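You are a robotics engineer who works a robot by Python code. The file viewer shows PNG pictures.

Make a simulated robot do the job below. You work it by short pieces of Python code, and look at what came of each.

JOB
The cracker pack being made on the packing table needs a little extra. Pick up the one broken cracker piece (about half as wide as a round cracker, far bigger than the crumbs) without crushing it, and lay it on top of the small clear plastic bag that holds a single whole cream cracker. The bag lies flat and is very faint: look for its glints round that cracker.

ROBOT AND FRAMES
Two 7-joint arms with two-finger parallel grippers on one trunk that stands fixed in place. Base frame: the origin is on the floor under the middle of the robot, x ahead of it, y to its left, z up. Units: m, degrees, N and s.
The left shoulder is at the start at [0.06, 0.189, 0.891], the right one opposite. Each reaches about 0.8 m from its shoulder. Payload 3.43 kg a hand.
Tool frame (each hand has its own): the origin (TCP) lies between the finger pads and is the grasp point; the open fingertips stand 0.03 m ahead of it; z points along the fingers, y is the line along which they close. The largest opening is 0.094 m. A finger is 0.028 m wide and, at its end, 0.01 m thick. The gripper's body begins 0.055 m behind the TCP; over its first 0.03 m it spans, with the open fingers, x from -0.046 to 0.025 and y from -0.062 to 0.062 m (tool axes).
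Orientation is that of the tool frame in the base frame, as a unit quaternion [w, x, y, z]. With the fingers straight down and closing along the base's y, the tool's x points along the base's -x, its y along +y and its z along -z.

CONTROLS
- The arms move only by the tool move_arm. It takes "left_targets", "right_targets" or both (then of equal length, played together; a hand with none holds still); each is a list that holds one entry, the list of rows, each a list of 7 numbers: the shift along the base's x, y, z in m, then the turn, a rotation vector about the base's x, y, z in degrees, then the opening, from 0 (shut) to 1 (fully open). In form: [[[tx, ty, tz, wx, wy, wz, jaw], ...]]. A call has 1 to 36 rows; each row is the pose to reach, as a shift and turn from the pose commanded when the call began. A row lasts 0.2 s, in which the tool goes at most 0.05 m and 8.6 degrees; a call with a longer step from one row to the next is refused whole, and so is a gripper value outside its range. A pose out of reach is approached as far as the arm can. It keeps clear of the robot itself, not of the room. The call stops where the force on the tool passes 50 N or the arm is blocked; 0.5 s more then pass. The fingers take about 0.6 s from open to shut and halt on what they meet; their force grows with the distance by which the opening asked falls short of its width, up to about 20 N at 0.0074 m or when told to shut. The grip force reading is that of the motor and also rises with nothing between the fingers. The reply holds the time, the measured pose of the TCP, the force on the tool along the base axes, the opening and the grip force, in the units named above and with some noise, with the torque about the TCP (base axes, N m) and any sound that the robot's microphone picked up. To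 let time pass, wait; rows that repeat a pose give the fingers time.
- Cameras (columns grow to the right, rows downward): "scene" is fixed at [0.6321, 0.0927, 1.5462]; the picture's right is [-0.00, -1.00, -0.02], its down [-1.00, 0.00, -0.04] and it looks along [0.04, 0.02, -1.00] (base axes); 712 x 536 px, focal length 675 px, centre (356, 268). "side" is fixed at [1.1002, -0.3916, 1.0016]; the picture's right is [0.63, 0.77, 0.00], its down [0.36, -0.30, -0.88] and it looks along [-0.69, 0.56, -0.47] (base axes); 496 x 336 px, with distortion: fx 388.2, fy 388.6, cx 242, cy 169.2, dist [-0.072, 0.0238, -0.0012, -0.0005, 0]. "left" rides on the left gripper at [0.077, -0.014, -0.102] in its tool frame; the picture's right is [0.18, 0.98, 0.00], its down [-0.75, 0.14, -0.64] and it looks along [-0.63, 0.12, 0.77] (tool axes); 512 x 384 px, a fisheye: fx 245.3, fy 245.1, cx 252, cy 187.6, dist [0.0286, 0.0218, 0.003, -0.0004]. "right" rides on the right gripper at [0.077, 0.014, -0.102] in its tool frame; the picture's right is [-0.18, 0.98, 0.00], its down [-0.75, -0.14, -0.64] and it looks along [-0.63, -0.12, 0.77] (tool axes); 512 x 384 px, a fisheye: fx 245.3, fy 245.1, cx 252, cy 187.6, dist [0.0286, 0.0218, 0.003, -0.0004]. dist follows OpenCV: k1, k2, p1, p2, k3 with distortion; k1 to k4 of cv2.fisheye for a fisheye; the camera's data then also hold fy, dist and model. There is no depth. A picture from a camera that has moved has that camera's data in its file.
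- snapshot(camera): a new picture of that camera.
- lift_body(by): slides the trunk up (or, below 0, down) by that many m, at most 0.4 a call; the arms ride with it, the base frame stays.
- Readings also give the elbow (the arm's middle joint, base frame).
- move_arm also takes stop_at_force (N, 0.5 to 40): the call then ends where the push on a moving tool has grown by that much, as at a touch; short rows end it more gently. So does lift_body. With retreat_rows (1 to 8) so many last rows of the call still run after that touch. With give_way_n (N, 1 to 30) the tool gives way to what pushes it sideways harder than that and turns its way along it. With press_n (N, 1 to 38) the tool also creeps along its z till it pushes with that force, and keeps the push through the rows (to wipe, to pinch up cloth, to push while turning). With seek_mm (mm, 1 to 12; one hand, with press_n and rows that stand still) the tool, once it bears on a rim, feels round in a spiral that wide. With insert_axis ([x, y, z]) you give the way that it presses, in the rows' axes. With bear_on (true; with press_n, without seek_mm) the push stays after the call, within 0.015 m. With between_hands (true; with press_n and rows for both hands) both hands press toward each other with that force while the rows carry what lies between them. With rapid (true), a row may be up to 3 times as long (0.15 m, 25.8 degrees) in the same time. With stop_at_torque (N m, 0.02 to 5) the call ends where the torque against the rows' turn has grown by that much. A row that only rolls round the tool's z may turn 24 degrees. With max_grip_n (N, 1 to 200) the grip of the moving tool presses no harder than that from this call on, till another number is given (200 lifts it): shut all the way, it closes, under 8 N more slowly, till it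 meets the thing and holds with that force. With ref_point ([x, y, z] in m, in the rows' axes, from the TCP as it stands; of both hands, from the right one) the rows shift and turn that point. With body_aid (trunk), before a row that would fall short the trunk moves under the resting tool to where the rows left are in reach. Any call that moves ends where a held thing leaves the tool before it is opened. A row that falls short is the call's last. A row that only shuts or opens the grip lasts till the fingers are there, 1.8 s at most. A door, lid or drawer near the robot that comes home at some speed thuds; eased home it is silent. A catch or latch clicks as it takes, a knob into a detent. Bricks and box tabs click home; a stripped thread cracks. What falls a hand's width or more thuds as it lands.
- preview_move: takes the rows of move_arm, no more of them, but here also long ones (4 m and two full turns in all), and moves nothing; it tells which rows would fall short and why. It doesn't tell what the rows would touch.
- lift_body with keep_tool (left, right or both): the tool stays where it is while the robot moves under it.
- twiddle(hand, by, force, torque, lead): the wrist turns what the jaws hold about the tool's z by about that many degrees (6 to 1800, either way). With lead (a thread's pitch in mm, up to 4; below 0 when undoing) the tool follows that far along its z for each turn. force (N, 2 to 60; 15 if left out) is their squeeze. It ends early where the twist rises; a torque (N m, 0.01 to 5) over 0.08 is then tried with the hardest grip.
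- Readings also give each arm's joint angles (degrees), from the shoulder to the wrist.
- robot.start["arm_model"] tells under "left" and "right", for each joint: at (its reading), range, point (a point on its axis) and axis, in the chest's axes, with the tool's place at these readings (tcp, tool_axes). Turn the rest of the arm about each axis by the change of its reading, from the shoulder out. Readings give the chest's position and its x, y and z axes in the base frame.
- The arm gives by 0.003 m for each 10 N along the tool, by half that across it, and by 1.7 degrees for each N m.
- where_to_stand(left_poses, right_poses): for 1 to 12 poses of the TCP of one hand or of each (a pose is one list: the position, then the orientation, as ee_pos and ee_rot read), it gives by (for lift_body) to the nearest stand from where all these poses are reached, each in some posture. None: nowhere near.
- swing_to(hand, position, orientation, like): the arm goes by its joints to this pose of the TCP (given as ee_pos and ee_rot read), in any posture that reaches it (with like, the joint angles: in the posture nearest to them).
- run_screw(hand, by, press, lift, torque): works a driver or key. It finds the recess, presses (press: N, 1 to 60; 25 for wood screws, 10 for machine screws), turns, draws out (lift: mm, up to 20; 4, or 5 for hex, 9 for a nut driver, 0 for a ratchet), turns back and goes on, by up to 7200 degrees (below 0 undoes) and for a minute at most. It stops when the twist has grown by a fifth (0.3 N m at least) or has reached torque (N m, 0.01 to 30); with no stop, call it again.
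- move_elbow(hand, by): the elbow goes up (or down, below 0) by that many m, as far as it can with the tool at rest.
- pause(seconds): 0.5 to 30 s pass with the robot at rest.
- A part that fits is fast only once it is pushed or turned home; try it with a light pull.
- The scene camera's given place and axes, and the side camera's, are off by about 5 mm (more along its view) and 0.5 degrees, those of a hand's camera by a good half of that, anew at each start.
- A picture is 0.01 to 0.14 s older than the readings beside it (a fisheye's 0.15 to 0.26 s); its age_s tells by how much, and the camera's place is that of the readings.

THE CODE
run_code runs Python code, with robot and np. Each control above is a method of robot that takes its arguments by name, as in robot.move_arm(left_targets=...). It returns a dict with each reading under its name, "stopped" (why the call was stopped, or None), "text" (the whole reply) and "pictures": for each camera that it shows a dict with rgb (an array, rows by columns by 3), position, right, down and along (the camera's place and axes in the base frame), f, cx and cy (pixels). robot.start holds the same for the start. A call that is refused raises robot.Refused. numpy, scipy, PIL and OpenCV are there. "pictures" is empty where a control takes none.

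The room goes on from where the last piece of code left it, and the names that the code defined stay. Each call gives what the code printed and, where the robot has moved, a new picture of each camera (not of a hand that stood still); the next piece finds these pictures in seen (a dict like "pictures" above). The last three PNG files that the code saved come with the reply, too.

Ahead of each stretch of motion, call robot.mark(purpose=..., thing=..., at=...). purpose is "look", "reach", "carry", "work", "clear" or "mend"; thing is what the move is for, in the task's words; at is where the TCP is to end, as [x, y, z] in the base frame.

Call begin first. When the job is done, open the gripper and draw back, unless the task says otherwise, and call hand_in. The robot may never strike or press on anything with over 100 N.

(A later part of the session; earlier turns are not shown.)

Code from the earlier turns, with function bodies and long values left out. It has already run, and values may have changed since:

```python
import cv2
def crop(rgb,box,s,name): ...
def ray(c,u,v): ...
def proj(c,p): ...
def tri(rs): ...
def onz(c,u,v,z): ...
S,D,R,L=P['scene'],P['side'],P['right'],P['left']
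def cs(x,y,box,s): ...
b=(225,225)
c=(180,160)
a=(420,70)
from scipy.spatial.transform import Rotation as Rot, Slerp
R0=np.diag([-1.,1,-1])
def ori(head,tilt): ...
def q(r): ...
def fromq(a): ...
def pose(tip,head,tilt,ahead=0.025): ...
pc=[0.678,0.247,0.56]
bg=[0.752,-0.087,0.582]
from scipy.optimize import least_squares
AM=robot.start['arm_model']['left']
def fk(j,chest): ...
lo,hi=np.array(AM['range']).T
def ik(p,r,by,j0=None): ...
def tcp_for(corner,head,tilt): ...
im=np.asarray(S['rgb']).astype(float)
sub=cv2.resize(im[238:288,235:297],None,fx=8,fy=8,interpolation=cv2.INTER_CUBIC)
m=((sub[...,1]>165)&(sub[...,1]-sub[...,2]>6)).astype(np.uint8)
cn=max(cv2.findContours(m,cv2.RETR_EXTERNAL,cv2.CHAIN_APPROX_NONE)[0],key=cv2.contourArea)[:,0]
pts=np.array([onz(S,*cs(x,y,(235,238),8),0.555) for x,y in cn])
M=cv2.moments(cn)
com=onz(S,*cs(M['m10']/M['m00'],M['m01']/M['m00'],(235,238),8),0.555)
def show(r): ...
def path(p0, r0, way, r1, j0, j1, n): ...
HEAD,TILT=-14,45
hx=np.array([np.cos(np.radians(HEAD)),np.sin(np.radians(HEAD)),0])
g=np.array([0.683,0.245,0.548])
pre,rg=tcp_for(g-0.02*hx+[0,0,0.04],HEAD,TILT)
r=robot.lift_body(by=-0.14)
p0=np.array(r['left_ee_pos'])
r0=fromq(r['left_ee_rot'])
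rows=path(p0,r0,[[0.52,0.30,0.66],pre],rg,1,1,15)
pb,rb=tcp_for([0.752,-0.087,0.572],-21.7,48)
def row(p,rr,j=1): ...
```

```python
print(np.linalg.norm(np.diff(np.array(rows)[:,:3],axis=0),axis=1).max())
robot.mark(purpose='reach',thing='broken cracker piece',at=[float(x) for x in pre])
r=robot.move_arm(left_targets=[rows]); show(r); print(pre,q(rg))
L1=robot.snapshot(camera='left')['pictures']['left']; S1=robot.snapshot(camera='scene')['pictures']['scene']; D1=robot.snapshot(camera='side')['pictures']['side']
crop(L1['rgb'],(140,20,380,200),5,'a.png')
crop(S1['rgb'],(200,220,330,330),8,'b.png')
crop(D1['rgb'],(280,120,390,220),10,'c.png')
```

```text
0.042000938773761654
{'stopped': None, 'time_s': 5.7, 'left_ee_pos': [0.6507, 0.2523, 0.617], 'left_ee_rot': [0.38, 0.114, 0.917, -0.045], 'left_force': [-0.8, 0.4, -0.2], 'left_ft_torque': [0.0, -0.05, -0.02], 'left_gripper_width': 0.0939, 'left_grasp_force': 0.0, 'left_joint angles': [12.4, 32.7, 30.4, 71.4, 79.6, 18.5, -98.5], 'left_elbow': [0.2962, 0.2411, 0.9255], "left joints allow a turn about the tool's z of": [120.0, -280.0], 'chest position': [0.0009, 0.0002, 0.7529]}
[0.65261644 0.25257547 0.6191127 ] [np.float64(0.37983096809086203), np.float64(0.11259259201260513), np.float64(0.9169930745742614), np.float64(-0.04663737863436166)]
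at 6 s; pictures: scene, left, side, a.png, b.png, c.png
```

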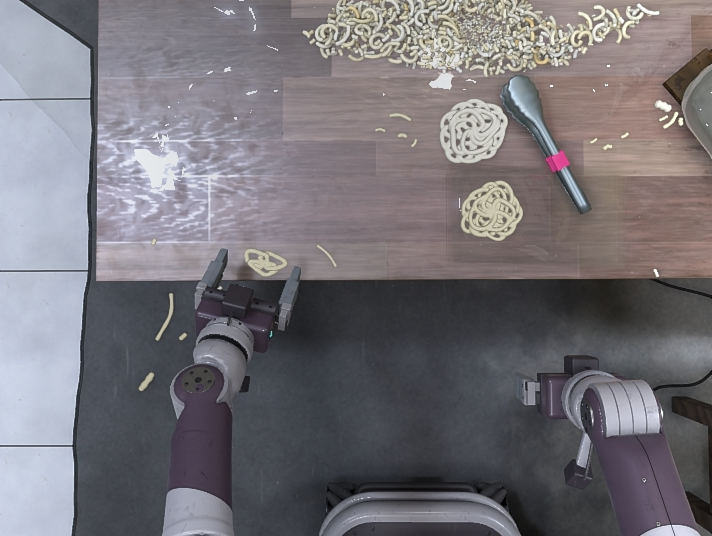

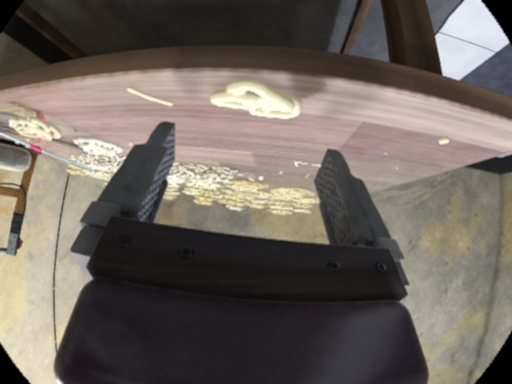

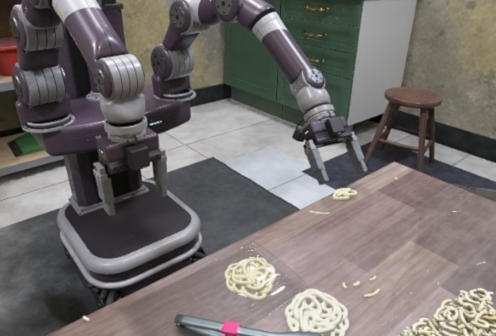

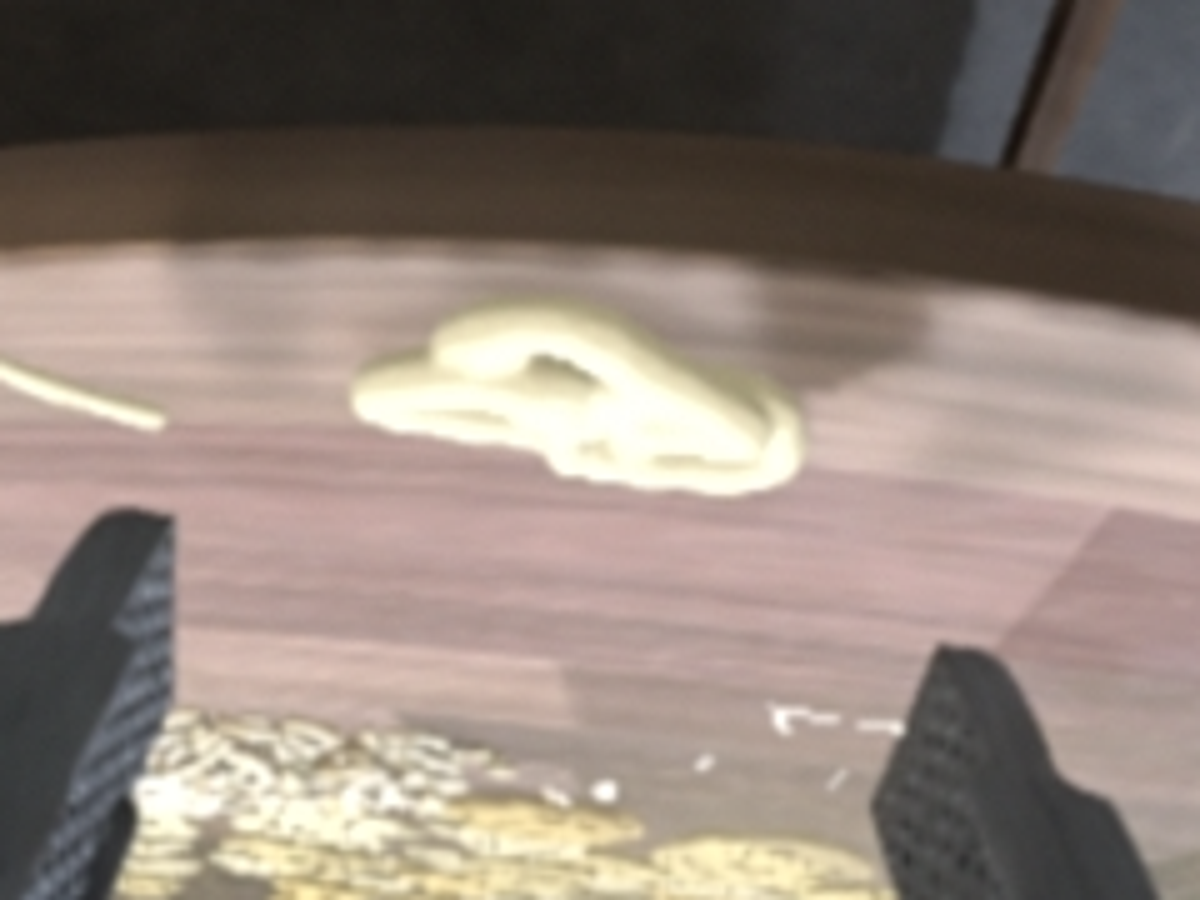

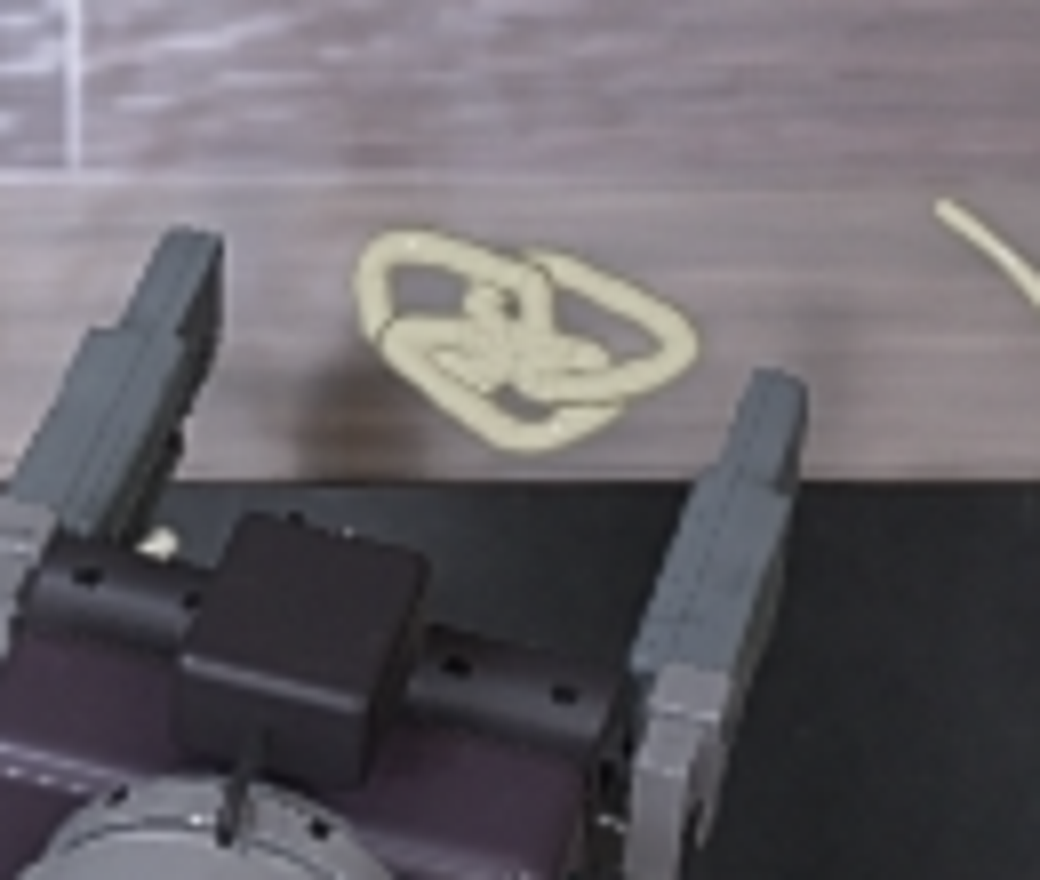

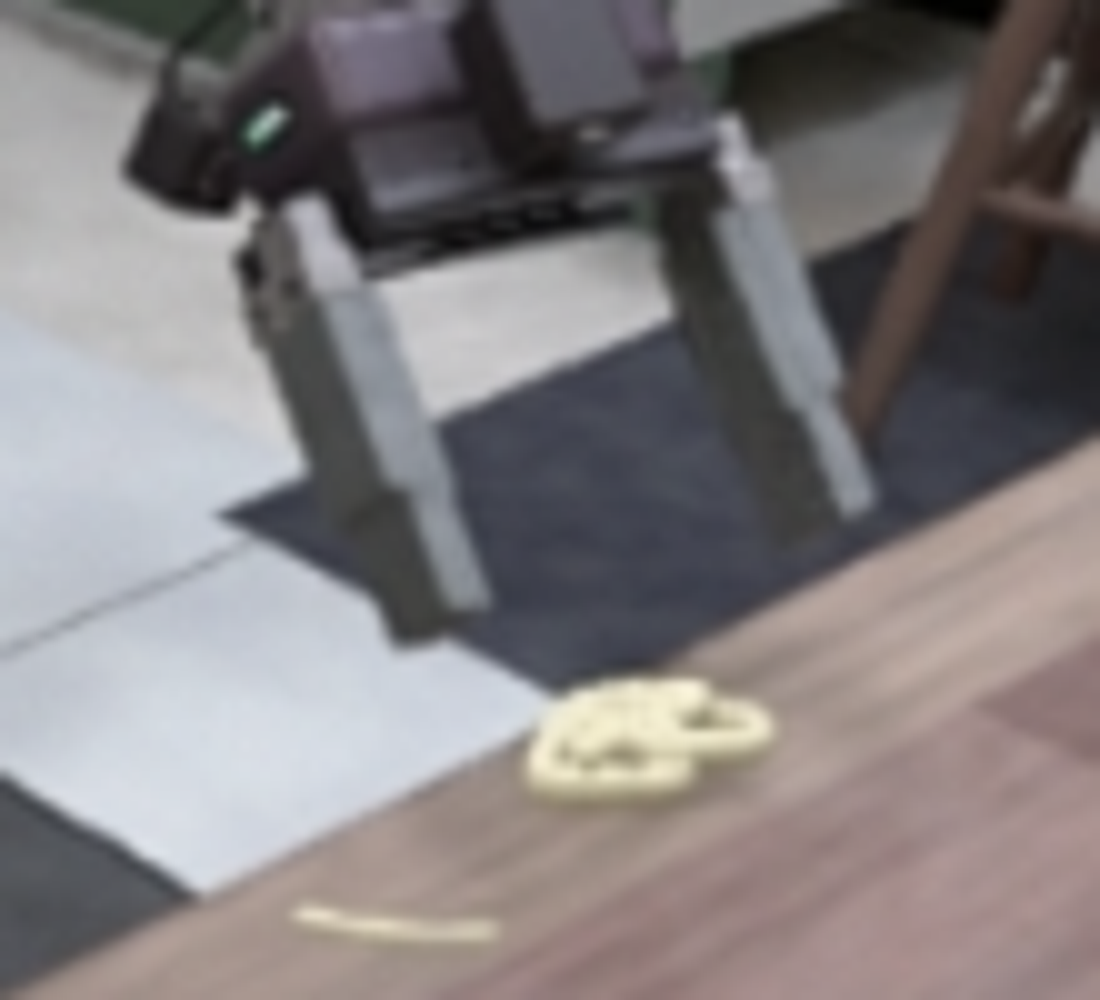

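```python
p1=np.array(r['left_ee_pos']); r1=fromq(r['left_ee_rot'])
def tc(uv,box,s): return ((np.array(uv)-box+.5)*s-.5).round(0)
for w in (0.014,0.012):
  for x in (-w,w):
    for y in (0.047,-0.047):
        pw=p1+r1.apply([x,y,0.03])
        print(x,y,pw.round(4),'L',tc(proj(L1,pw),(140,20),5),'S',tc(proj(S1,pw),(200,220),8),'D',tc(proj(D1,pw),(280,120),10))
A=lambda x,y:ray(L1,*cs(x,y,(140,20),5)); B=lambda x,y:ray(S1,*cs(x,y,(200,220),8)); C=lambda x,y:ray(D1,*cs(x,y,(280,120),10))
print('stick far',tri([A(158,420),B(943,207)]),tri([A(158,420),C(492,931)]))
print('stick near',tri([ray(L1,128.5,89.5),ray(S,*cs(883,327,b,8))]))
print('crumb',tri([ray(L1,443.5,141.5),ray(S,154,241.5)]))
print('right end',tri([A(351,398),B(696,350)]))
print('left end',tri([A(805,447),B(359,265)]))
print('near',tri([A(545,330),B(530,435)]))
print('top',tri([A(580,470),B(530,280)]))
```

```text
-0.014 0.047 [0.6923 0.2904 0.6059] L [885. 793.] S [234. 255.] D [856. 500.]
-0.014 -0.047 [0.6695 0.1992 0.6055] L [192. 688.] S [753. 385.] D [508. 591.]
0.014 0.047 [0.6731 0.2953 0.5861] L [958. 621.] S [229. 369.] D [785. 540.]
0.014 -0.047 [0.6503 0.2041 0.5857] L [197. 491.] S [738. 497.] D [444. 630.]
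-0.012 0.047 [0.6909 0.2907 0.6045] L [890. 782.] S [234. 263.] D [851. 503.]
-0.012 -0.047 [0.6681 0.1995 0.6041] L [192. 675.] S [752. 393.] D [504. 594.]
0.012 0.047 [0.6745 0.2949 0.5875] L [953. 634.] S [229. 361.] D [790. 537.]
0.012 -0.047 [0.6516 0.2037 0.5871] L [196. 507.] S [739. 489.] D [448. 628.]
stick far (array([0.7034, 0.1687, 0.5529]), [0.0018, 0.0018]) (array([0.7019, 0.1658, 0.552 ]), [0.0016, 0.0016])
stick near (array([0.6737, 0.1432, 0.5536]), [0.0015, 0.0015])
crumb (array([0.7116, 0.4102, 0.5556]), [0.0023, 0.0023])
right end (array([0.6769, 0.2131, 0.561 ]), [0.0019, 0.0019])
left end (array([0.6936, 0.2763, 0.5556]), [0.0014, 0.0014])
near (array([0.6614, 0.243 , 0.5578]), [0.0027, 0.0027])
top (array([0.6901, 0.2438, 0.5641]), [0.0011, 0.0011])
at 6 s; pictures: none, as the robot has not moved
```

```python
def corr(c,du,dv):
    c=dict(c); c['cx']=c['cx']+du; c['cy']=c['cy']+dv; return c
OL,OS,OD=(-3.6,2.6),(-0.8,-3.1),(-1.1,1.5)
Lc,Sc,Dc=corr(L1,*OL),corr(S1,*OS),corr(D1,*OD)
A=lambda x,y:ray(Lc,*cs(x,y,(140,20),5)); B=lambda x,y:ray(Sc,*cs(x,y,(200,220),8)); C=lambda x,y:ray(Dc,*cs(x,y,(280,120),10))
print('stick far',tri([A(158,420),B(943,207)]),tri([B(943,207),C(492,931)]))
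print('stick near',tri([ray(Lc,128.5,89.5),ray(Sc,*cs(883,327,b,8))]),tri([C(300,913),ray(Sc,*cs(883,327,b,8))]))
print('crumb',tri([ray(Lc,443.5,141.5),ray(Sc,154,241.5)]),tri([ray(Sc,154,241.5),ray(Dc,*cs(1079,92,c,5))]))
print('right end',tri([A(351,398),B(696,350)]))
print('left end',tri([A(805,447),B(359,265)]))
print('near',tri([A(545,330),B(530,435)]))
print('top',tri([A(580,470),B(530,280)]))
print('corner',tri([ray(Sc,96,280.5),ray(Dc,*cs(1072,8,c,5))]))
print('bag cracker',tri([ray(Sc,*cs(360,703,a,5)),ray(Dc,*cs(352,585,c,5))]))
print('crumb2',tri([ray(Sc,402,135.5),ray(Dc,*cs(882,620,c,5))]))
ex=onz(Sc,*cs(530,481,(200,220),8),0.55)[0]; print('edge x',ex)
for uv in ((350,238),(600,250),(1000,290)):
    o,d=A(*uv); print('edge',(o+d*(ex-o[0])/d[0]).round(4))
for uv in ((205,893),(800,598),(1090,443)):
    o,d=C(*uv); print('edge side',(o+d*(ex-o[0])/d[0]).round(4))
print('bag outline',[onz(Sc,u,v,0.551).round(3) for u,v in ((446,168),(551,168),(551,260),(446,260))])
```

```text
stick far (array([0.7004, 0.17  , 0.5508]), [0.001, 0.001]) (array([0.6999, 0.1691, 0.5525]), [0.0001, 0.0001])
stick near (array([0.6712, 0.1443, 0.5515]), [0.0014, 0.0014]) (array([0.6703, 0.1432, 0.5528]), [0.0001, 0.0001])
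crumb (array([0.7067, 0.4099, 0.5545]), [0.0016, 0.0016]) (array([0.7064, 0.4125, 0.5516]), [0.0004, 0.0004])
right end (array([0.6733, 0.2142, 0.5598]), [0.0004, 0.0004])
left end (array([0.6891, 0.277 , 0.555 ]), [0.0002, 0.0002])
near (array([0.6574, 0.2438, 0.5574]), [0.0007, 0.0007])
top (array([0.686 , 0.2447, 0.5631]), [0.0009, 0.0009])
corner (array([0.6491, 0.5007, 0.5471]), [0.0009, 0.0009])
bag cracker (array([ 0.7494, -0.0857,  0.565 ]), [0.0006, 0.0006])
crumb2 (array([0.8618, 0.0433, 0.5535]), [0.0011, 0.0011])
edge x 0.6493272408448079
edge [0.6493 0.2189 0.5496]
edge [0.6493 0.2497 0.5504]
edge [0.6493 0.2966 0.5504]
edge side [0.6493 0.1373 0.5495]
edge side [0.6493 0.348  0.5462]
edge side [0.6493 0.4756 0.5475]
bag outline [array([ 0.814, -0.021,  0.551]), array([ 0.814, -0.176,  0.551]), array([ 0.678, -0.174,  0.551]), array([ 0.678, -0.02 ,  0.551])]
at 6 s; pictures: none, as the robot has not moved
```

```python
g=np.array([0.6815,0.2455,0.5512])
pg=g-rg.apply([0.0125,0,0.03])
robot.mark(purpose='reach',thing='broken cracker piece',at=[float(x) for x in pg])
rows=path(p1,r1,[pg+[0,0,0.02],pg],rg,1,0.87,8)
r=robot.move_arm(left_targets=[rows],stop_at_force=3); show(r); print(pg)
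def snaps():
    return [robot.snapshot(camera=k)['pictures'][k] for k in('left','scene','side')]
L2,S2,D2=snaps()
crop(L2['rgb'],(140,60,380,240),5,'a.png')
crop(S2['rgb'],(200,220,330,330),8,'b.png')
crop(D2['rgb'],(280,120,390,220),10,'c.png')
```

```text
{'stopped': "stopped in row 8 (left hand): the force on the tool changed by as much as was asked; the commanded pose now lies on the row's line, as far along as the tool got", 'time_s': 9.2, 'left_ee_pos': [0.6699, 0.2493, 0.5818], 'left_ee_rot': [0.379, 0.112, 0.917, -0.05], 'left_force': [-1.1, -0.1, -0.4], 'left_ft_torque': [0.04, 0.01, 0.03], 'left_gripper_width': 0.0819, 'left_grasp_force': 0.1, 'left_joint angles': [11.7, 40.9, 28.2, 66.8, 83.9, 18.3, -102.2], 'left_elbow': [0.3199, 0.2424, 0.8956], "left joints allow a turn about the tool's z of": [120.0, -290.0], 'chest position': [0.0009, 0.0002, 0.7533]}
[0.6694932  0.24849363 0.58125204]
at 9 s; pictures: scene, left, side, a.png, b.png, c.png
```

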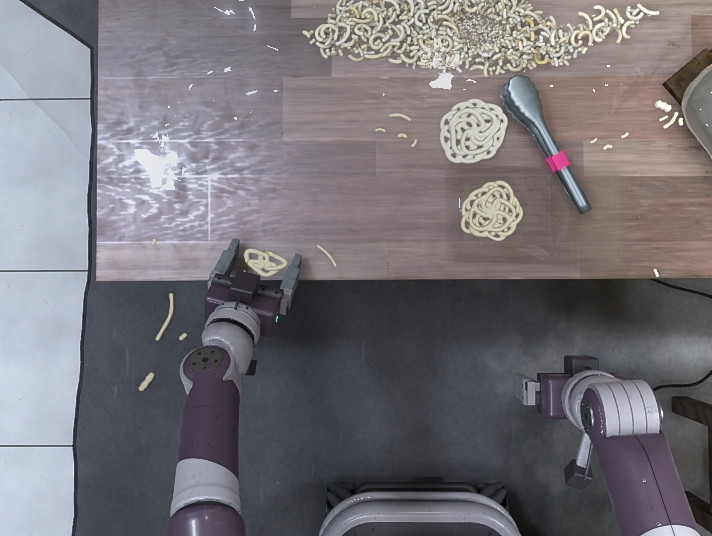

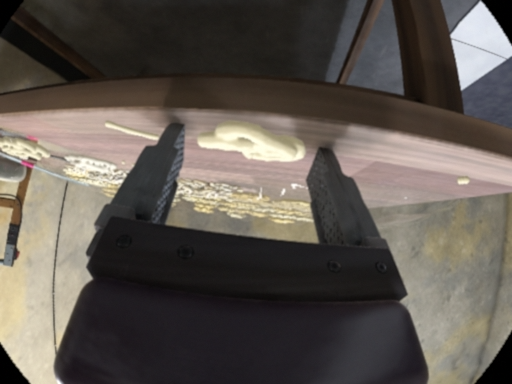

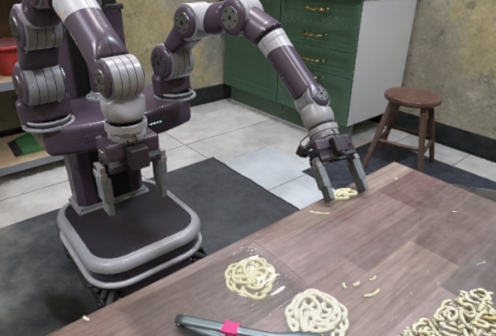

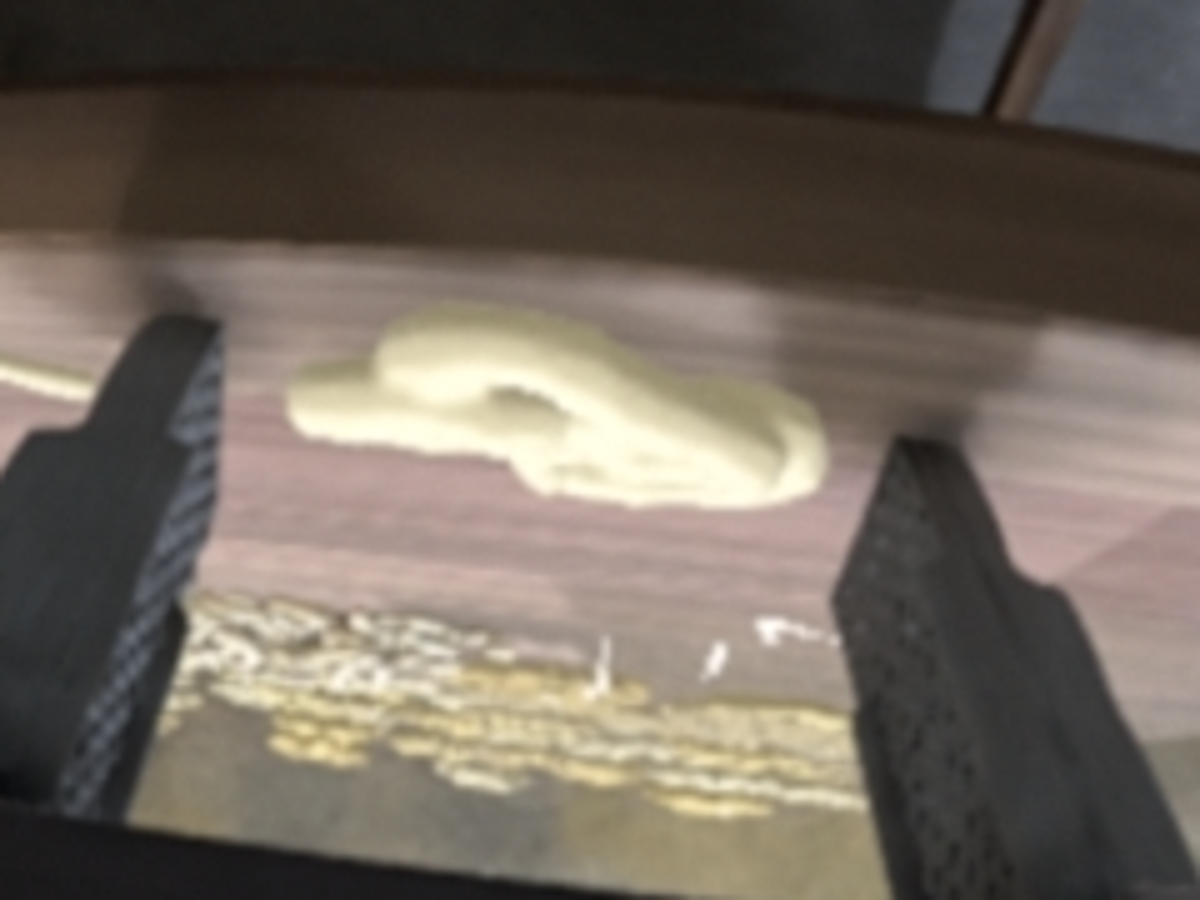

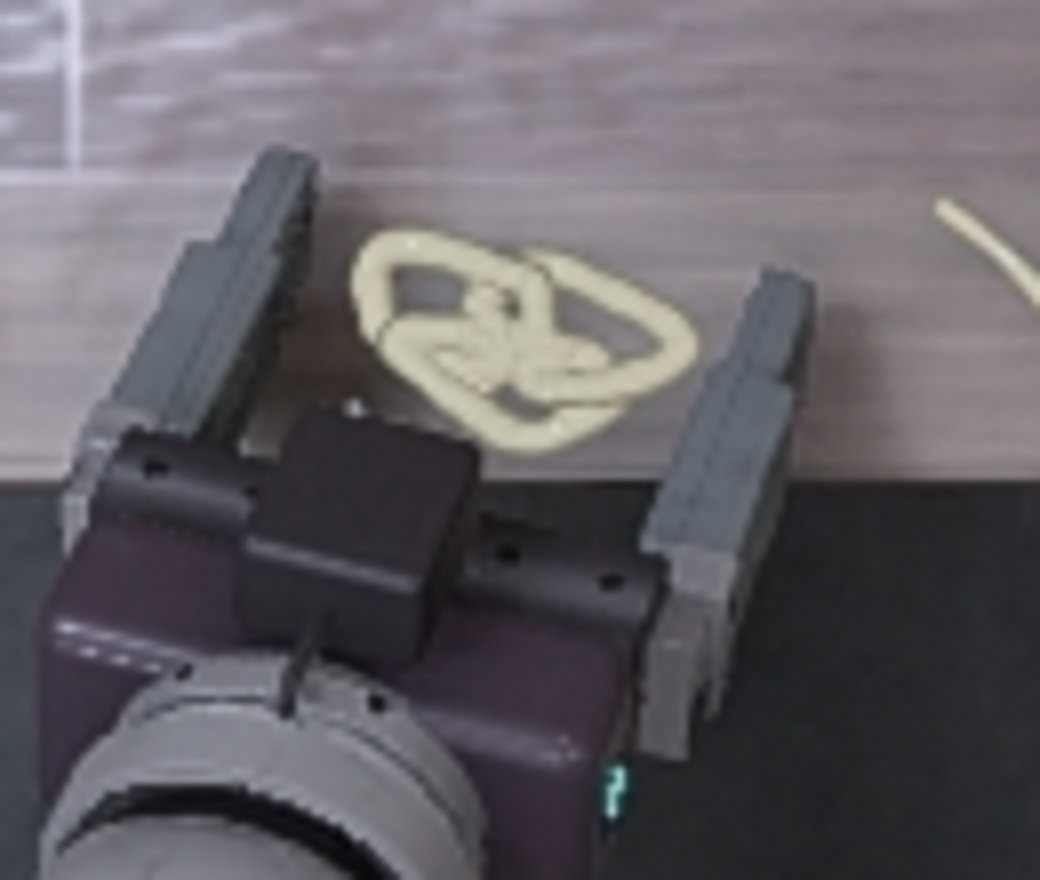

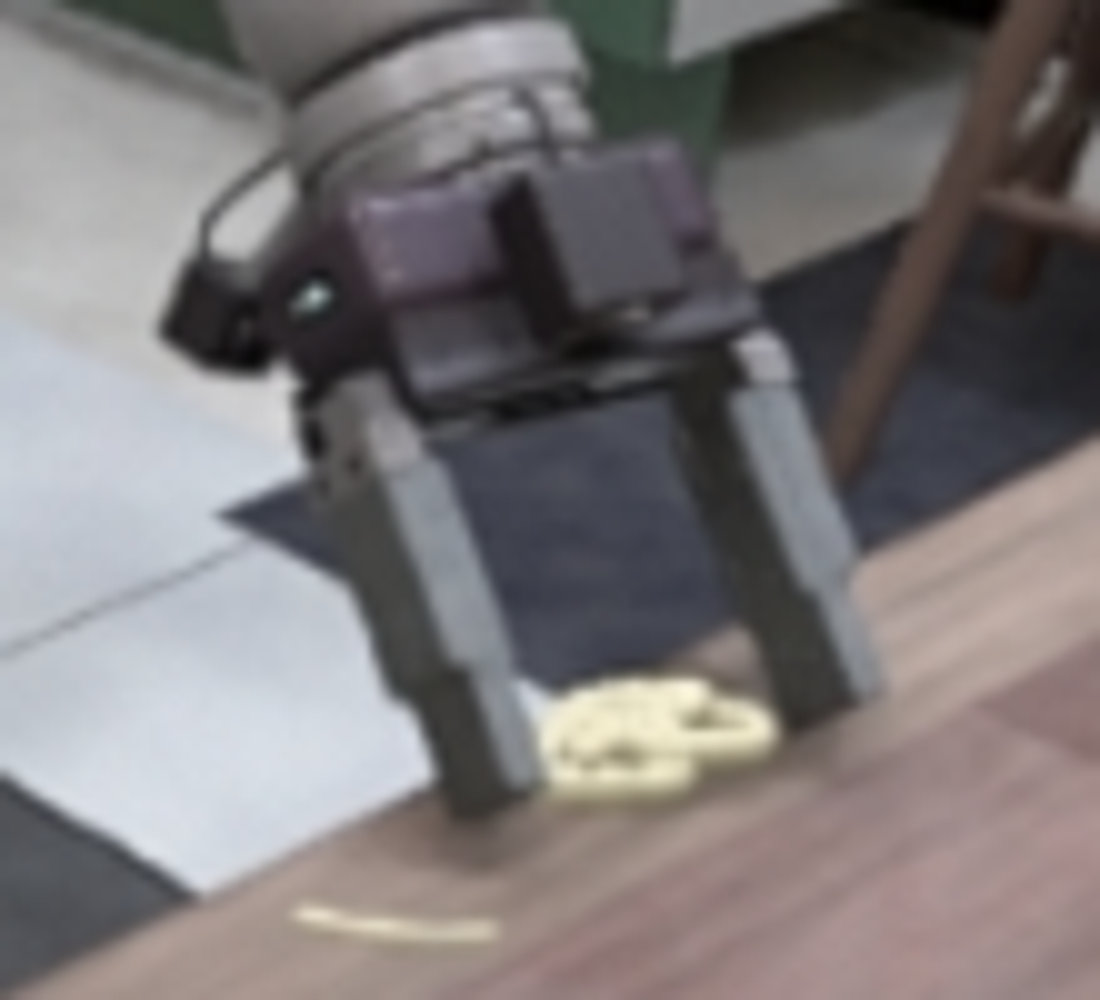

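```python
robot.mark(purpose='reach',thing='broken cracker piece',at=r['left_ee_pos'])
r=robot.move_arm(left_targets=[[[0,0,0,0,0,0,0]]],max_grip_n=3); print(r['text'])
L3,S3,D3=snaps()
crop(L3['rgb'],(140,60,380,240),5,'a.png')
crop(S3['rgb'],(200,220,330,330),8,'b.png')
crop(D3['rgb'],(280,120,390,220),10,'c.png')
```

```text
time_s: 10.7
left_ee_pos: [0.6696, 0.2489, 0.5815]
left_ee_rot: [0.379, 0.111, 0.918, -0.046]
left_force: [0.8, -0.9, 0.4]
left_mean force: [0.23, 0.32, 0.79]
left_ft_torque: [0.02, -0.04, 0.0]
left_gripper_width: 0.0652
left_grasp_force: 2.4
left_joint angles: [11.5, 40.7, 28.5, 66.8, 84.1, 17.7, -102.2]
left_elbow: [0.3183, 0.2373, 0.8952]
right_ee_pos: [0.5066, -0.1583, 0.6435]
right_ee_rot: [-0.001, -0.001, 1.0, 0.0]
right_force: [0.2, -0.1, -0.4]
right_mean force: [-0.04, 0.04, 0.12]
right_ft_torque: [0.0, 0.01, 0.0]
right_gripper_width: 0.0943
right_grasp_force: 0.0
right_joint angles: [-3.9, 29.3, 13.8, 84.1, 0.0, 52.8, 3.9]
right_elbow: [0.27, -0.1728, 0.9811]
left joints allow a turn about the tool's z of: [120.0, -290.0]
trunk travel left (down, up): [-0.324, 0.666]
chest position: [0.0008, 0.0002, 0.7534]
chest axes: [[1.0, -0.0001, -0.001], [0.0001, 1.0, -0.0001], [0.001, 0.0001, 1.0]]
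at 11 s; pictures: scene, left, side, a.png, b.png, c.png
```

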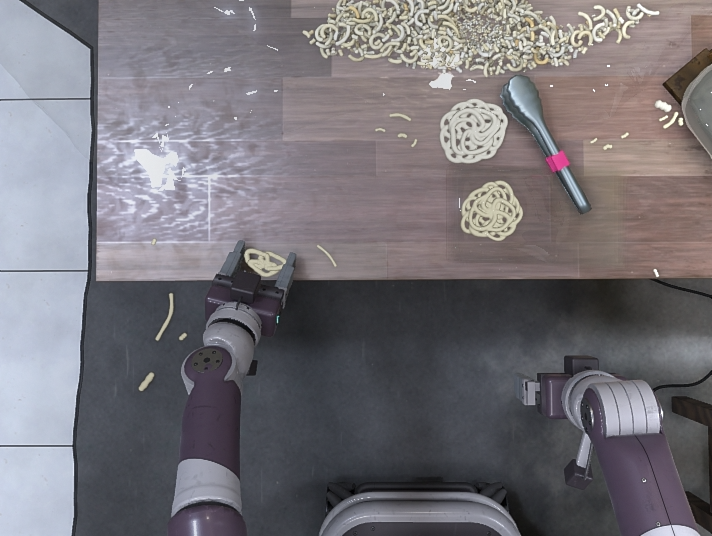

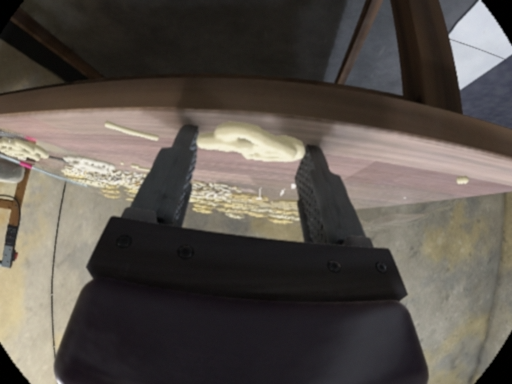

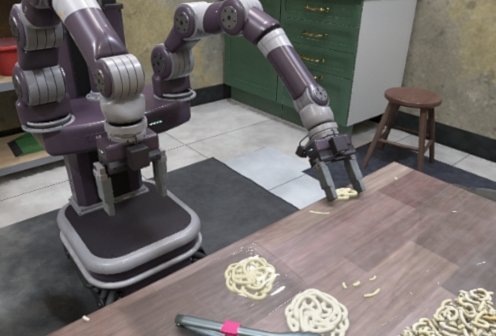

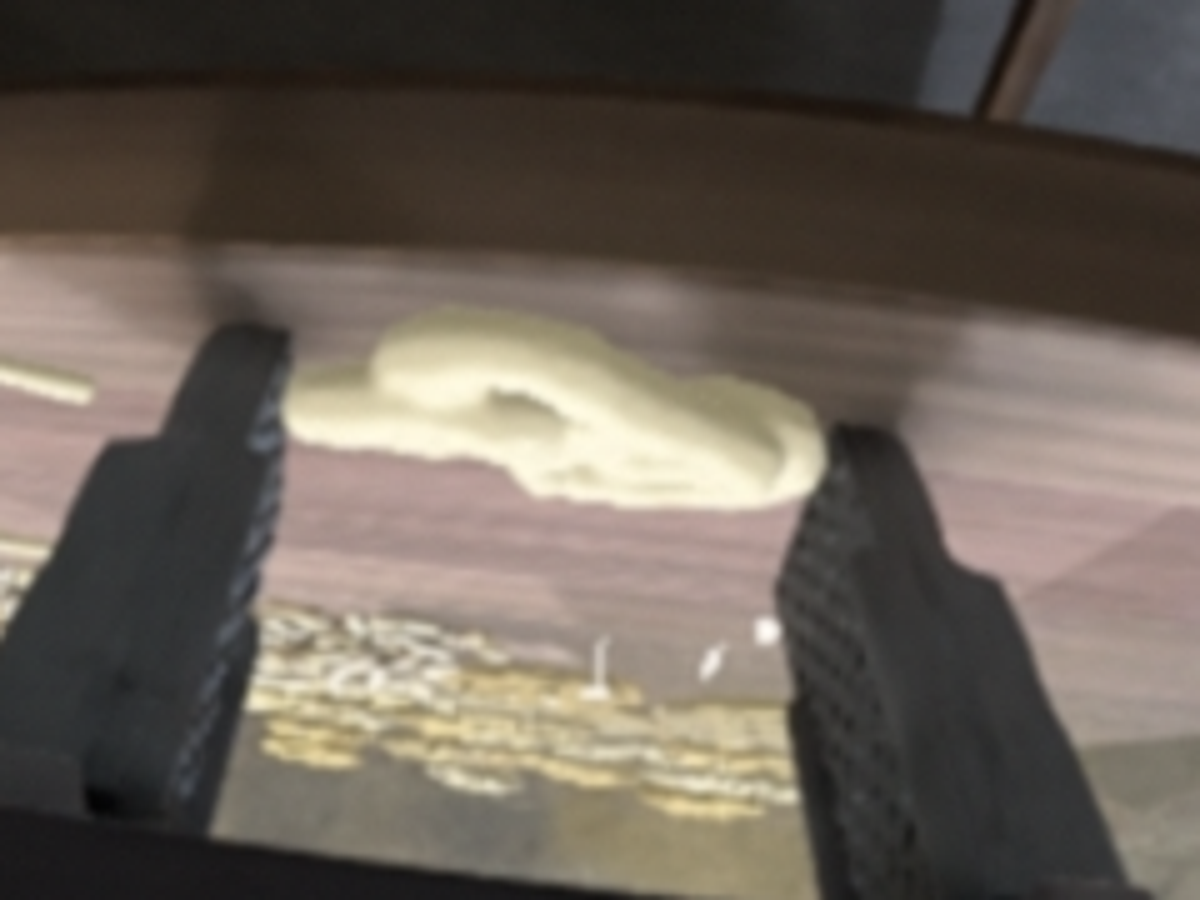

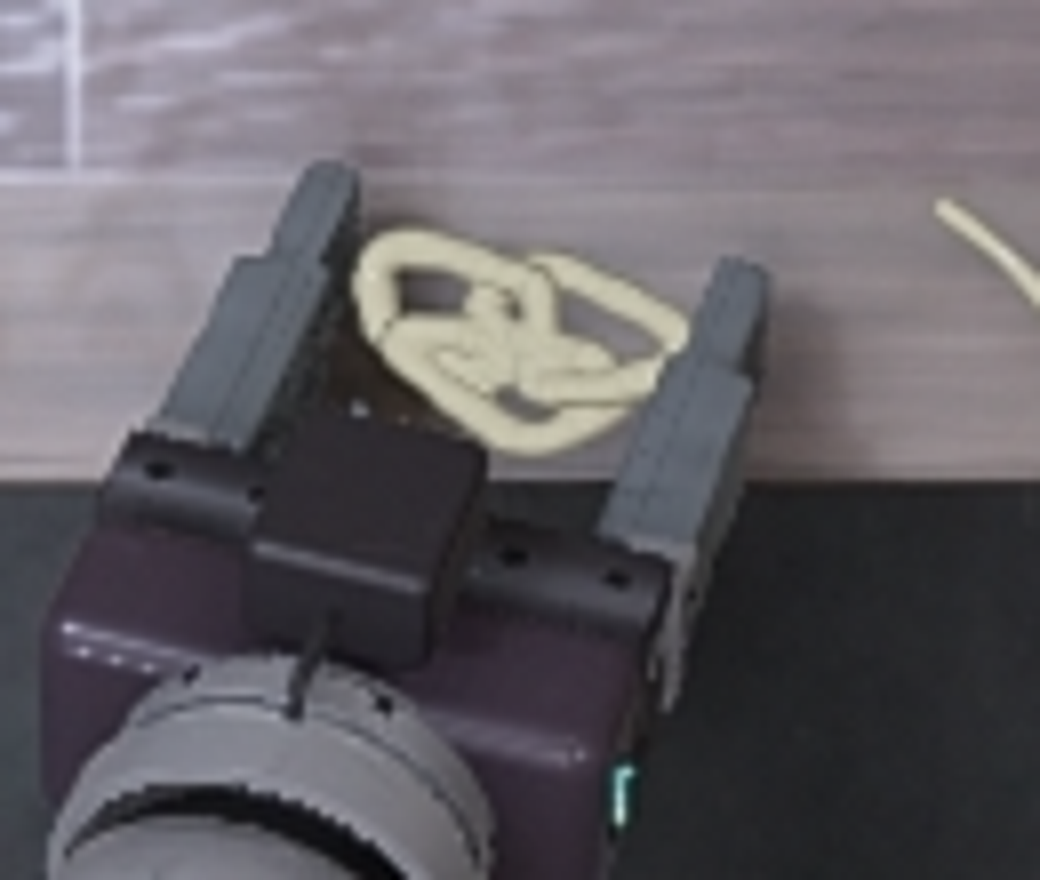

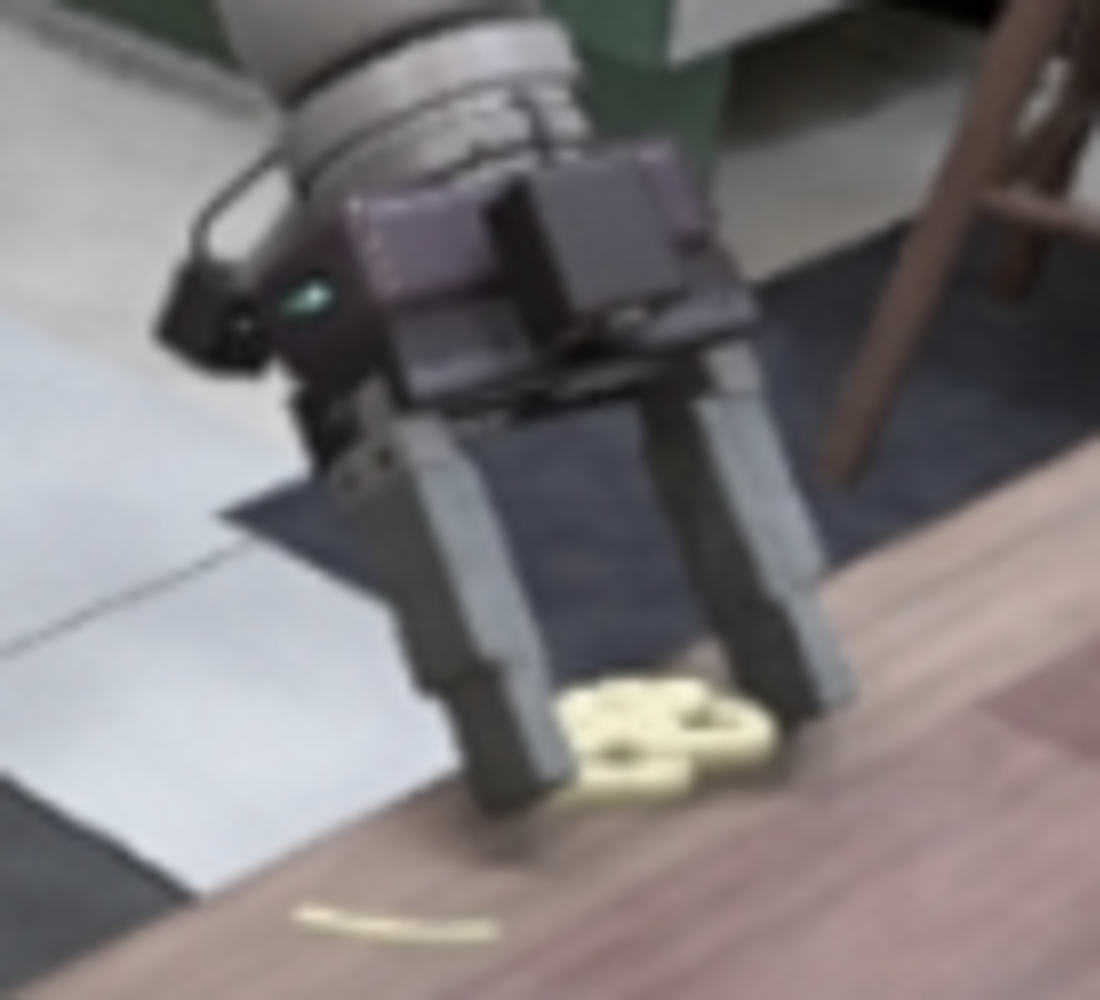

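```python
p3=np.array(r['left_ee_pos']); r3=fromq(r['left_ee_rot'])
rb=ori(-21.7,47)
ph=np.array([0.752,-0.0865,0.598])-rb.apply([0.0125,0,0.03])
rows=path(p3,r3,[p3+[0.005,0,0.05],p3+[0.06,-0.03,0.065],ph+[-0.005,0.06,0.015],ph],rb,0,0,22)
last=list(rows[-1]); last[2]-=0.035
pv=robot.preview_move(left_targets=[rows+[last]])['text']; print(pv,np.linalg.norm(np.diff(np.array(rows)[:,:3],axis=0),axis=1).max())
if 'every row is in reach' in pv:
    robot.mark(purpose='carry',thing='broken cracker piece',at=[float(x) for x in ph])
    r=robot.move_arm(left_targets=[rows],max_grip_n=3); show(r); print(ph)
    L4,S4,D4=snaps()
    crop(L4['rgb'],(130,30,390,210),5,'a.png')
    crop(S4['rgb'],(425,150,565,275),8,'b.png')
    crop(D4['rgb'],(190,200,320,315),8,'c.png')
```

```text
every row is in reach 0.034142909259266115
{'stopped': 'stopped in row 12 (left hand): the held thing left the tool; the commanded pose is now the measured one', 'time_s': 13.8, 'left_ee_pos': [0.7135, 0.1485, 0.6363], 'left_ee_rot': [0.385, 0.141, 0.91, -0.061], 'left_force': [0.1, -0.2, 0.0], 'left_ft_torque': [0.01, -0.01, 0.0], 'left_gripper_width': 0.0489, 'left_grasp_force': 0.0, 'left_joint angles': [0.6, 49.9, 7.1, 69.5, 55.9, 15.7, -67.7], 'left_elbow': [0.3338, 0.192, 0.9119], "left joints allow a turn about the tool's z of": [130.0, -240.0], 'chest position': [0.0009, 0.0001, 0.7533]}
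[ 0.7395351  -0.08153961  0.62760187]
at 14 s; pictures: scene, left, side, a.png, b.png, c.png
```

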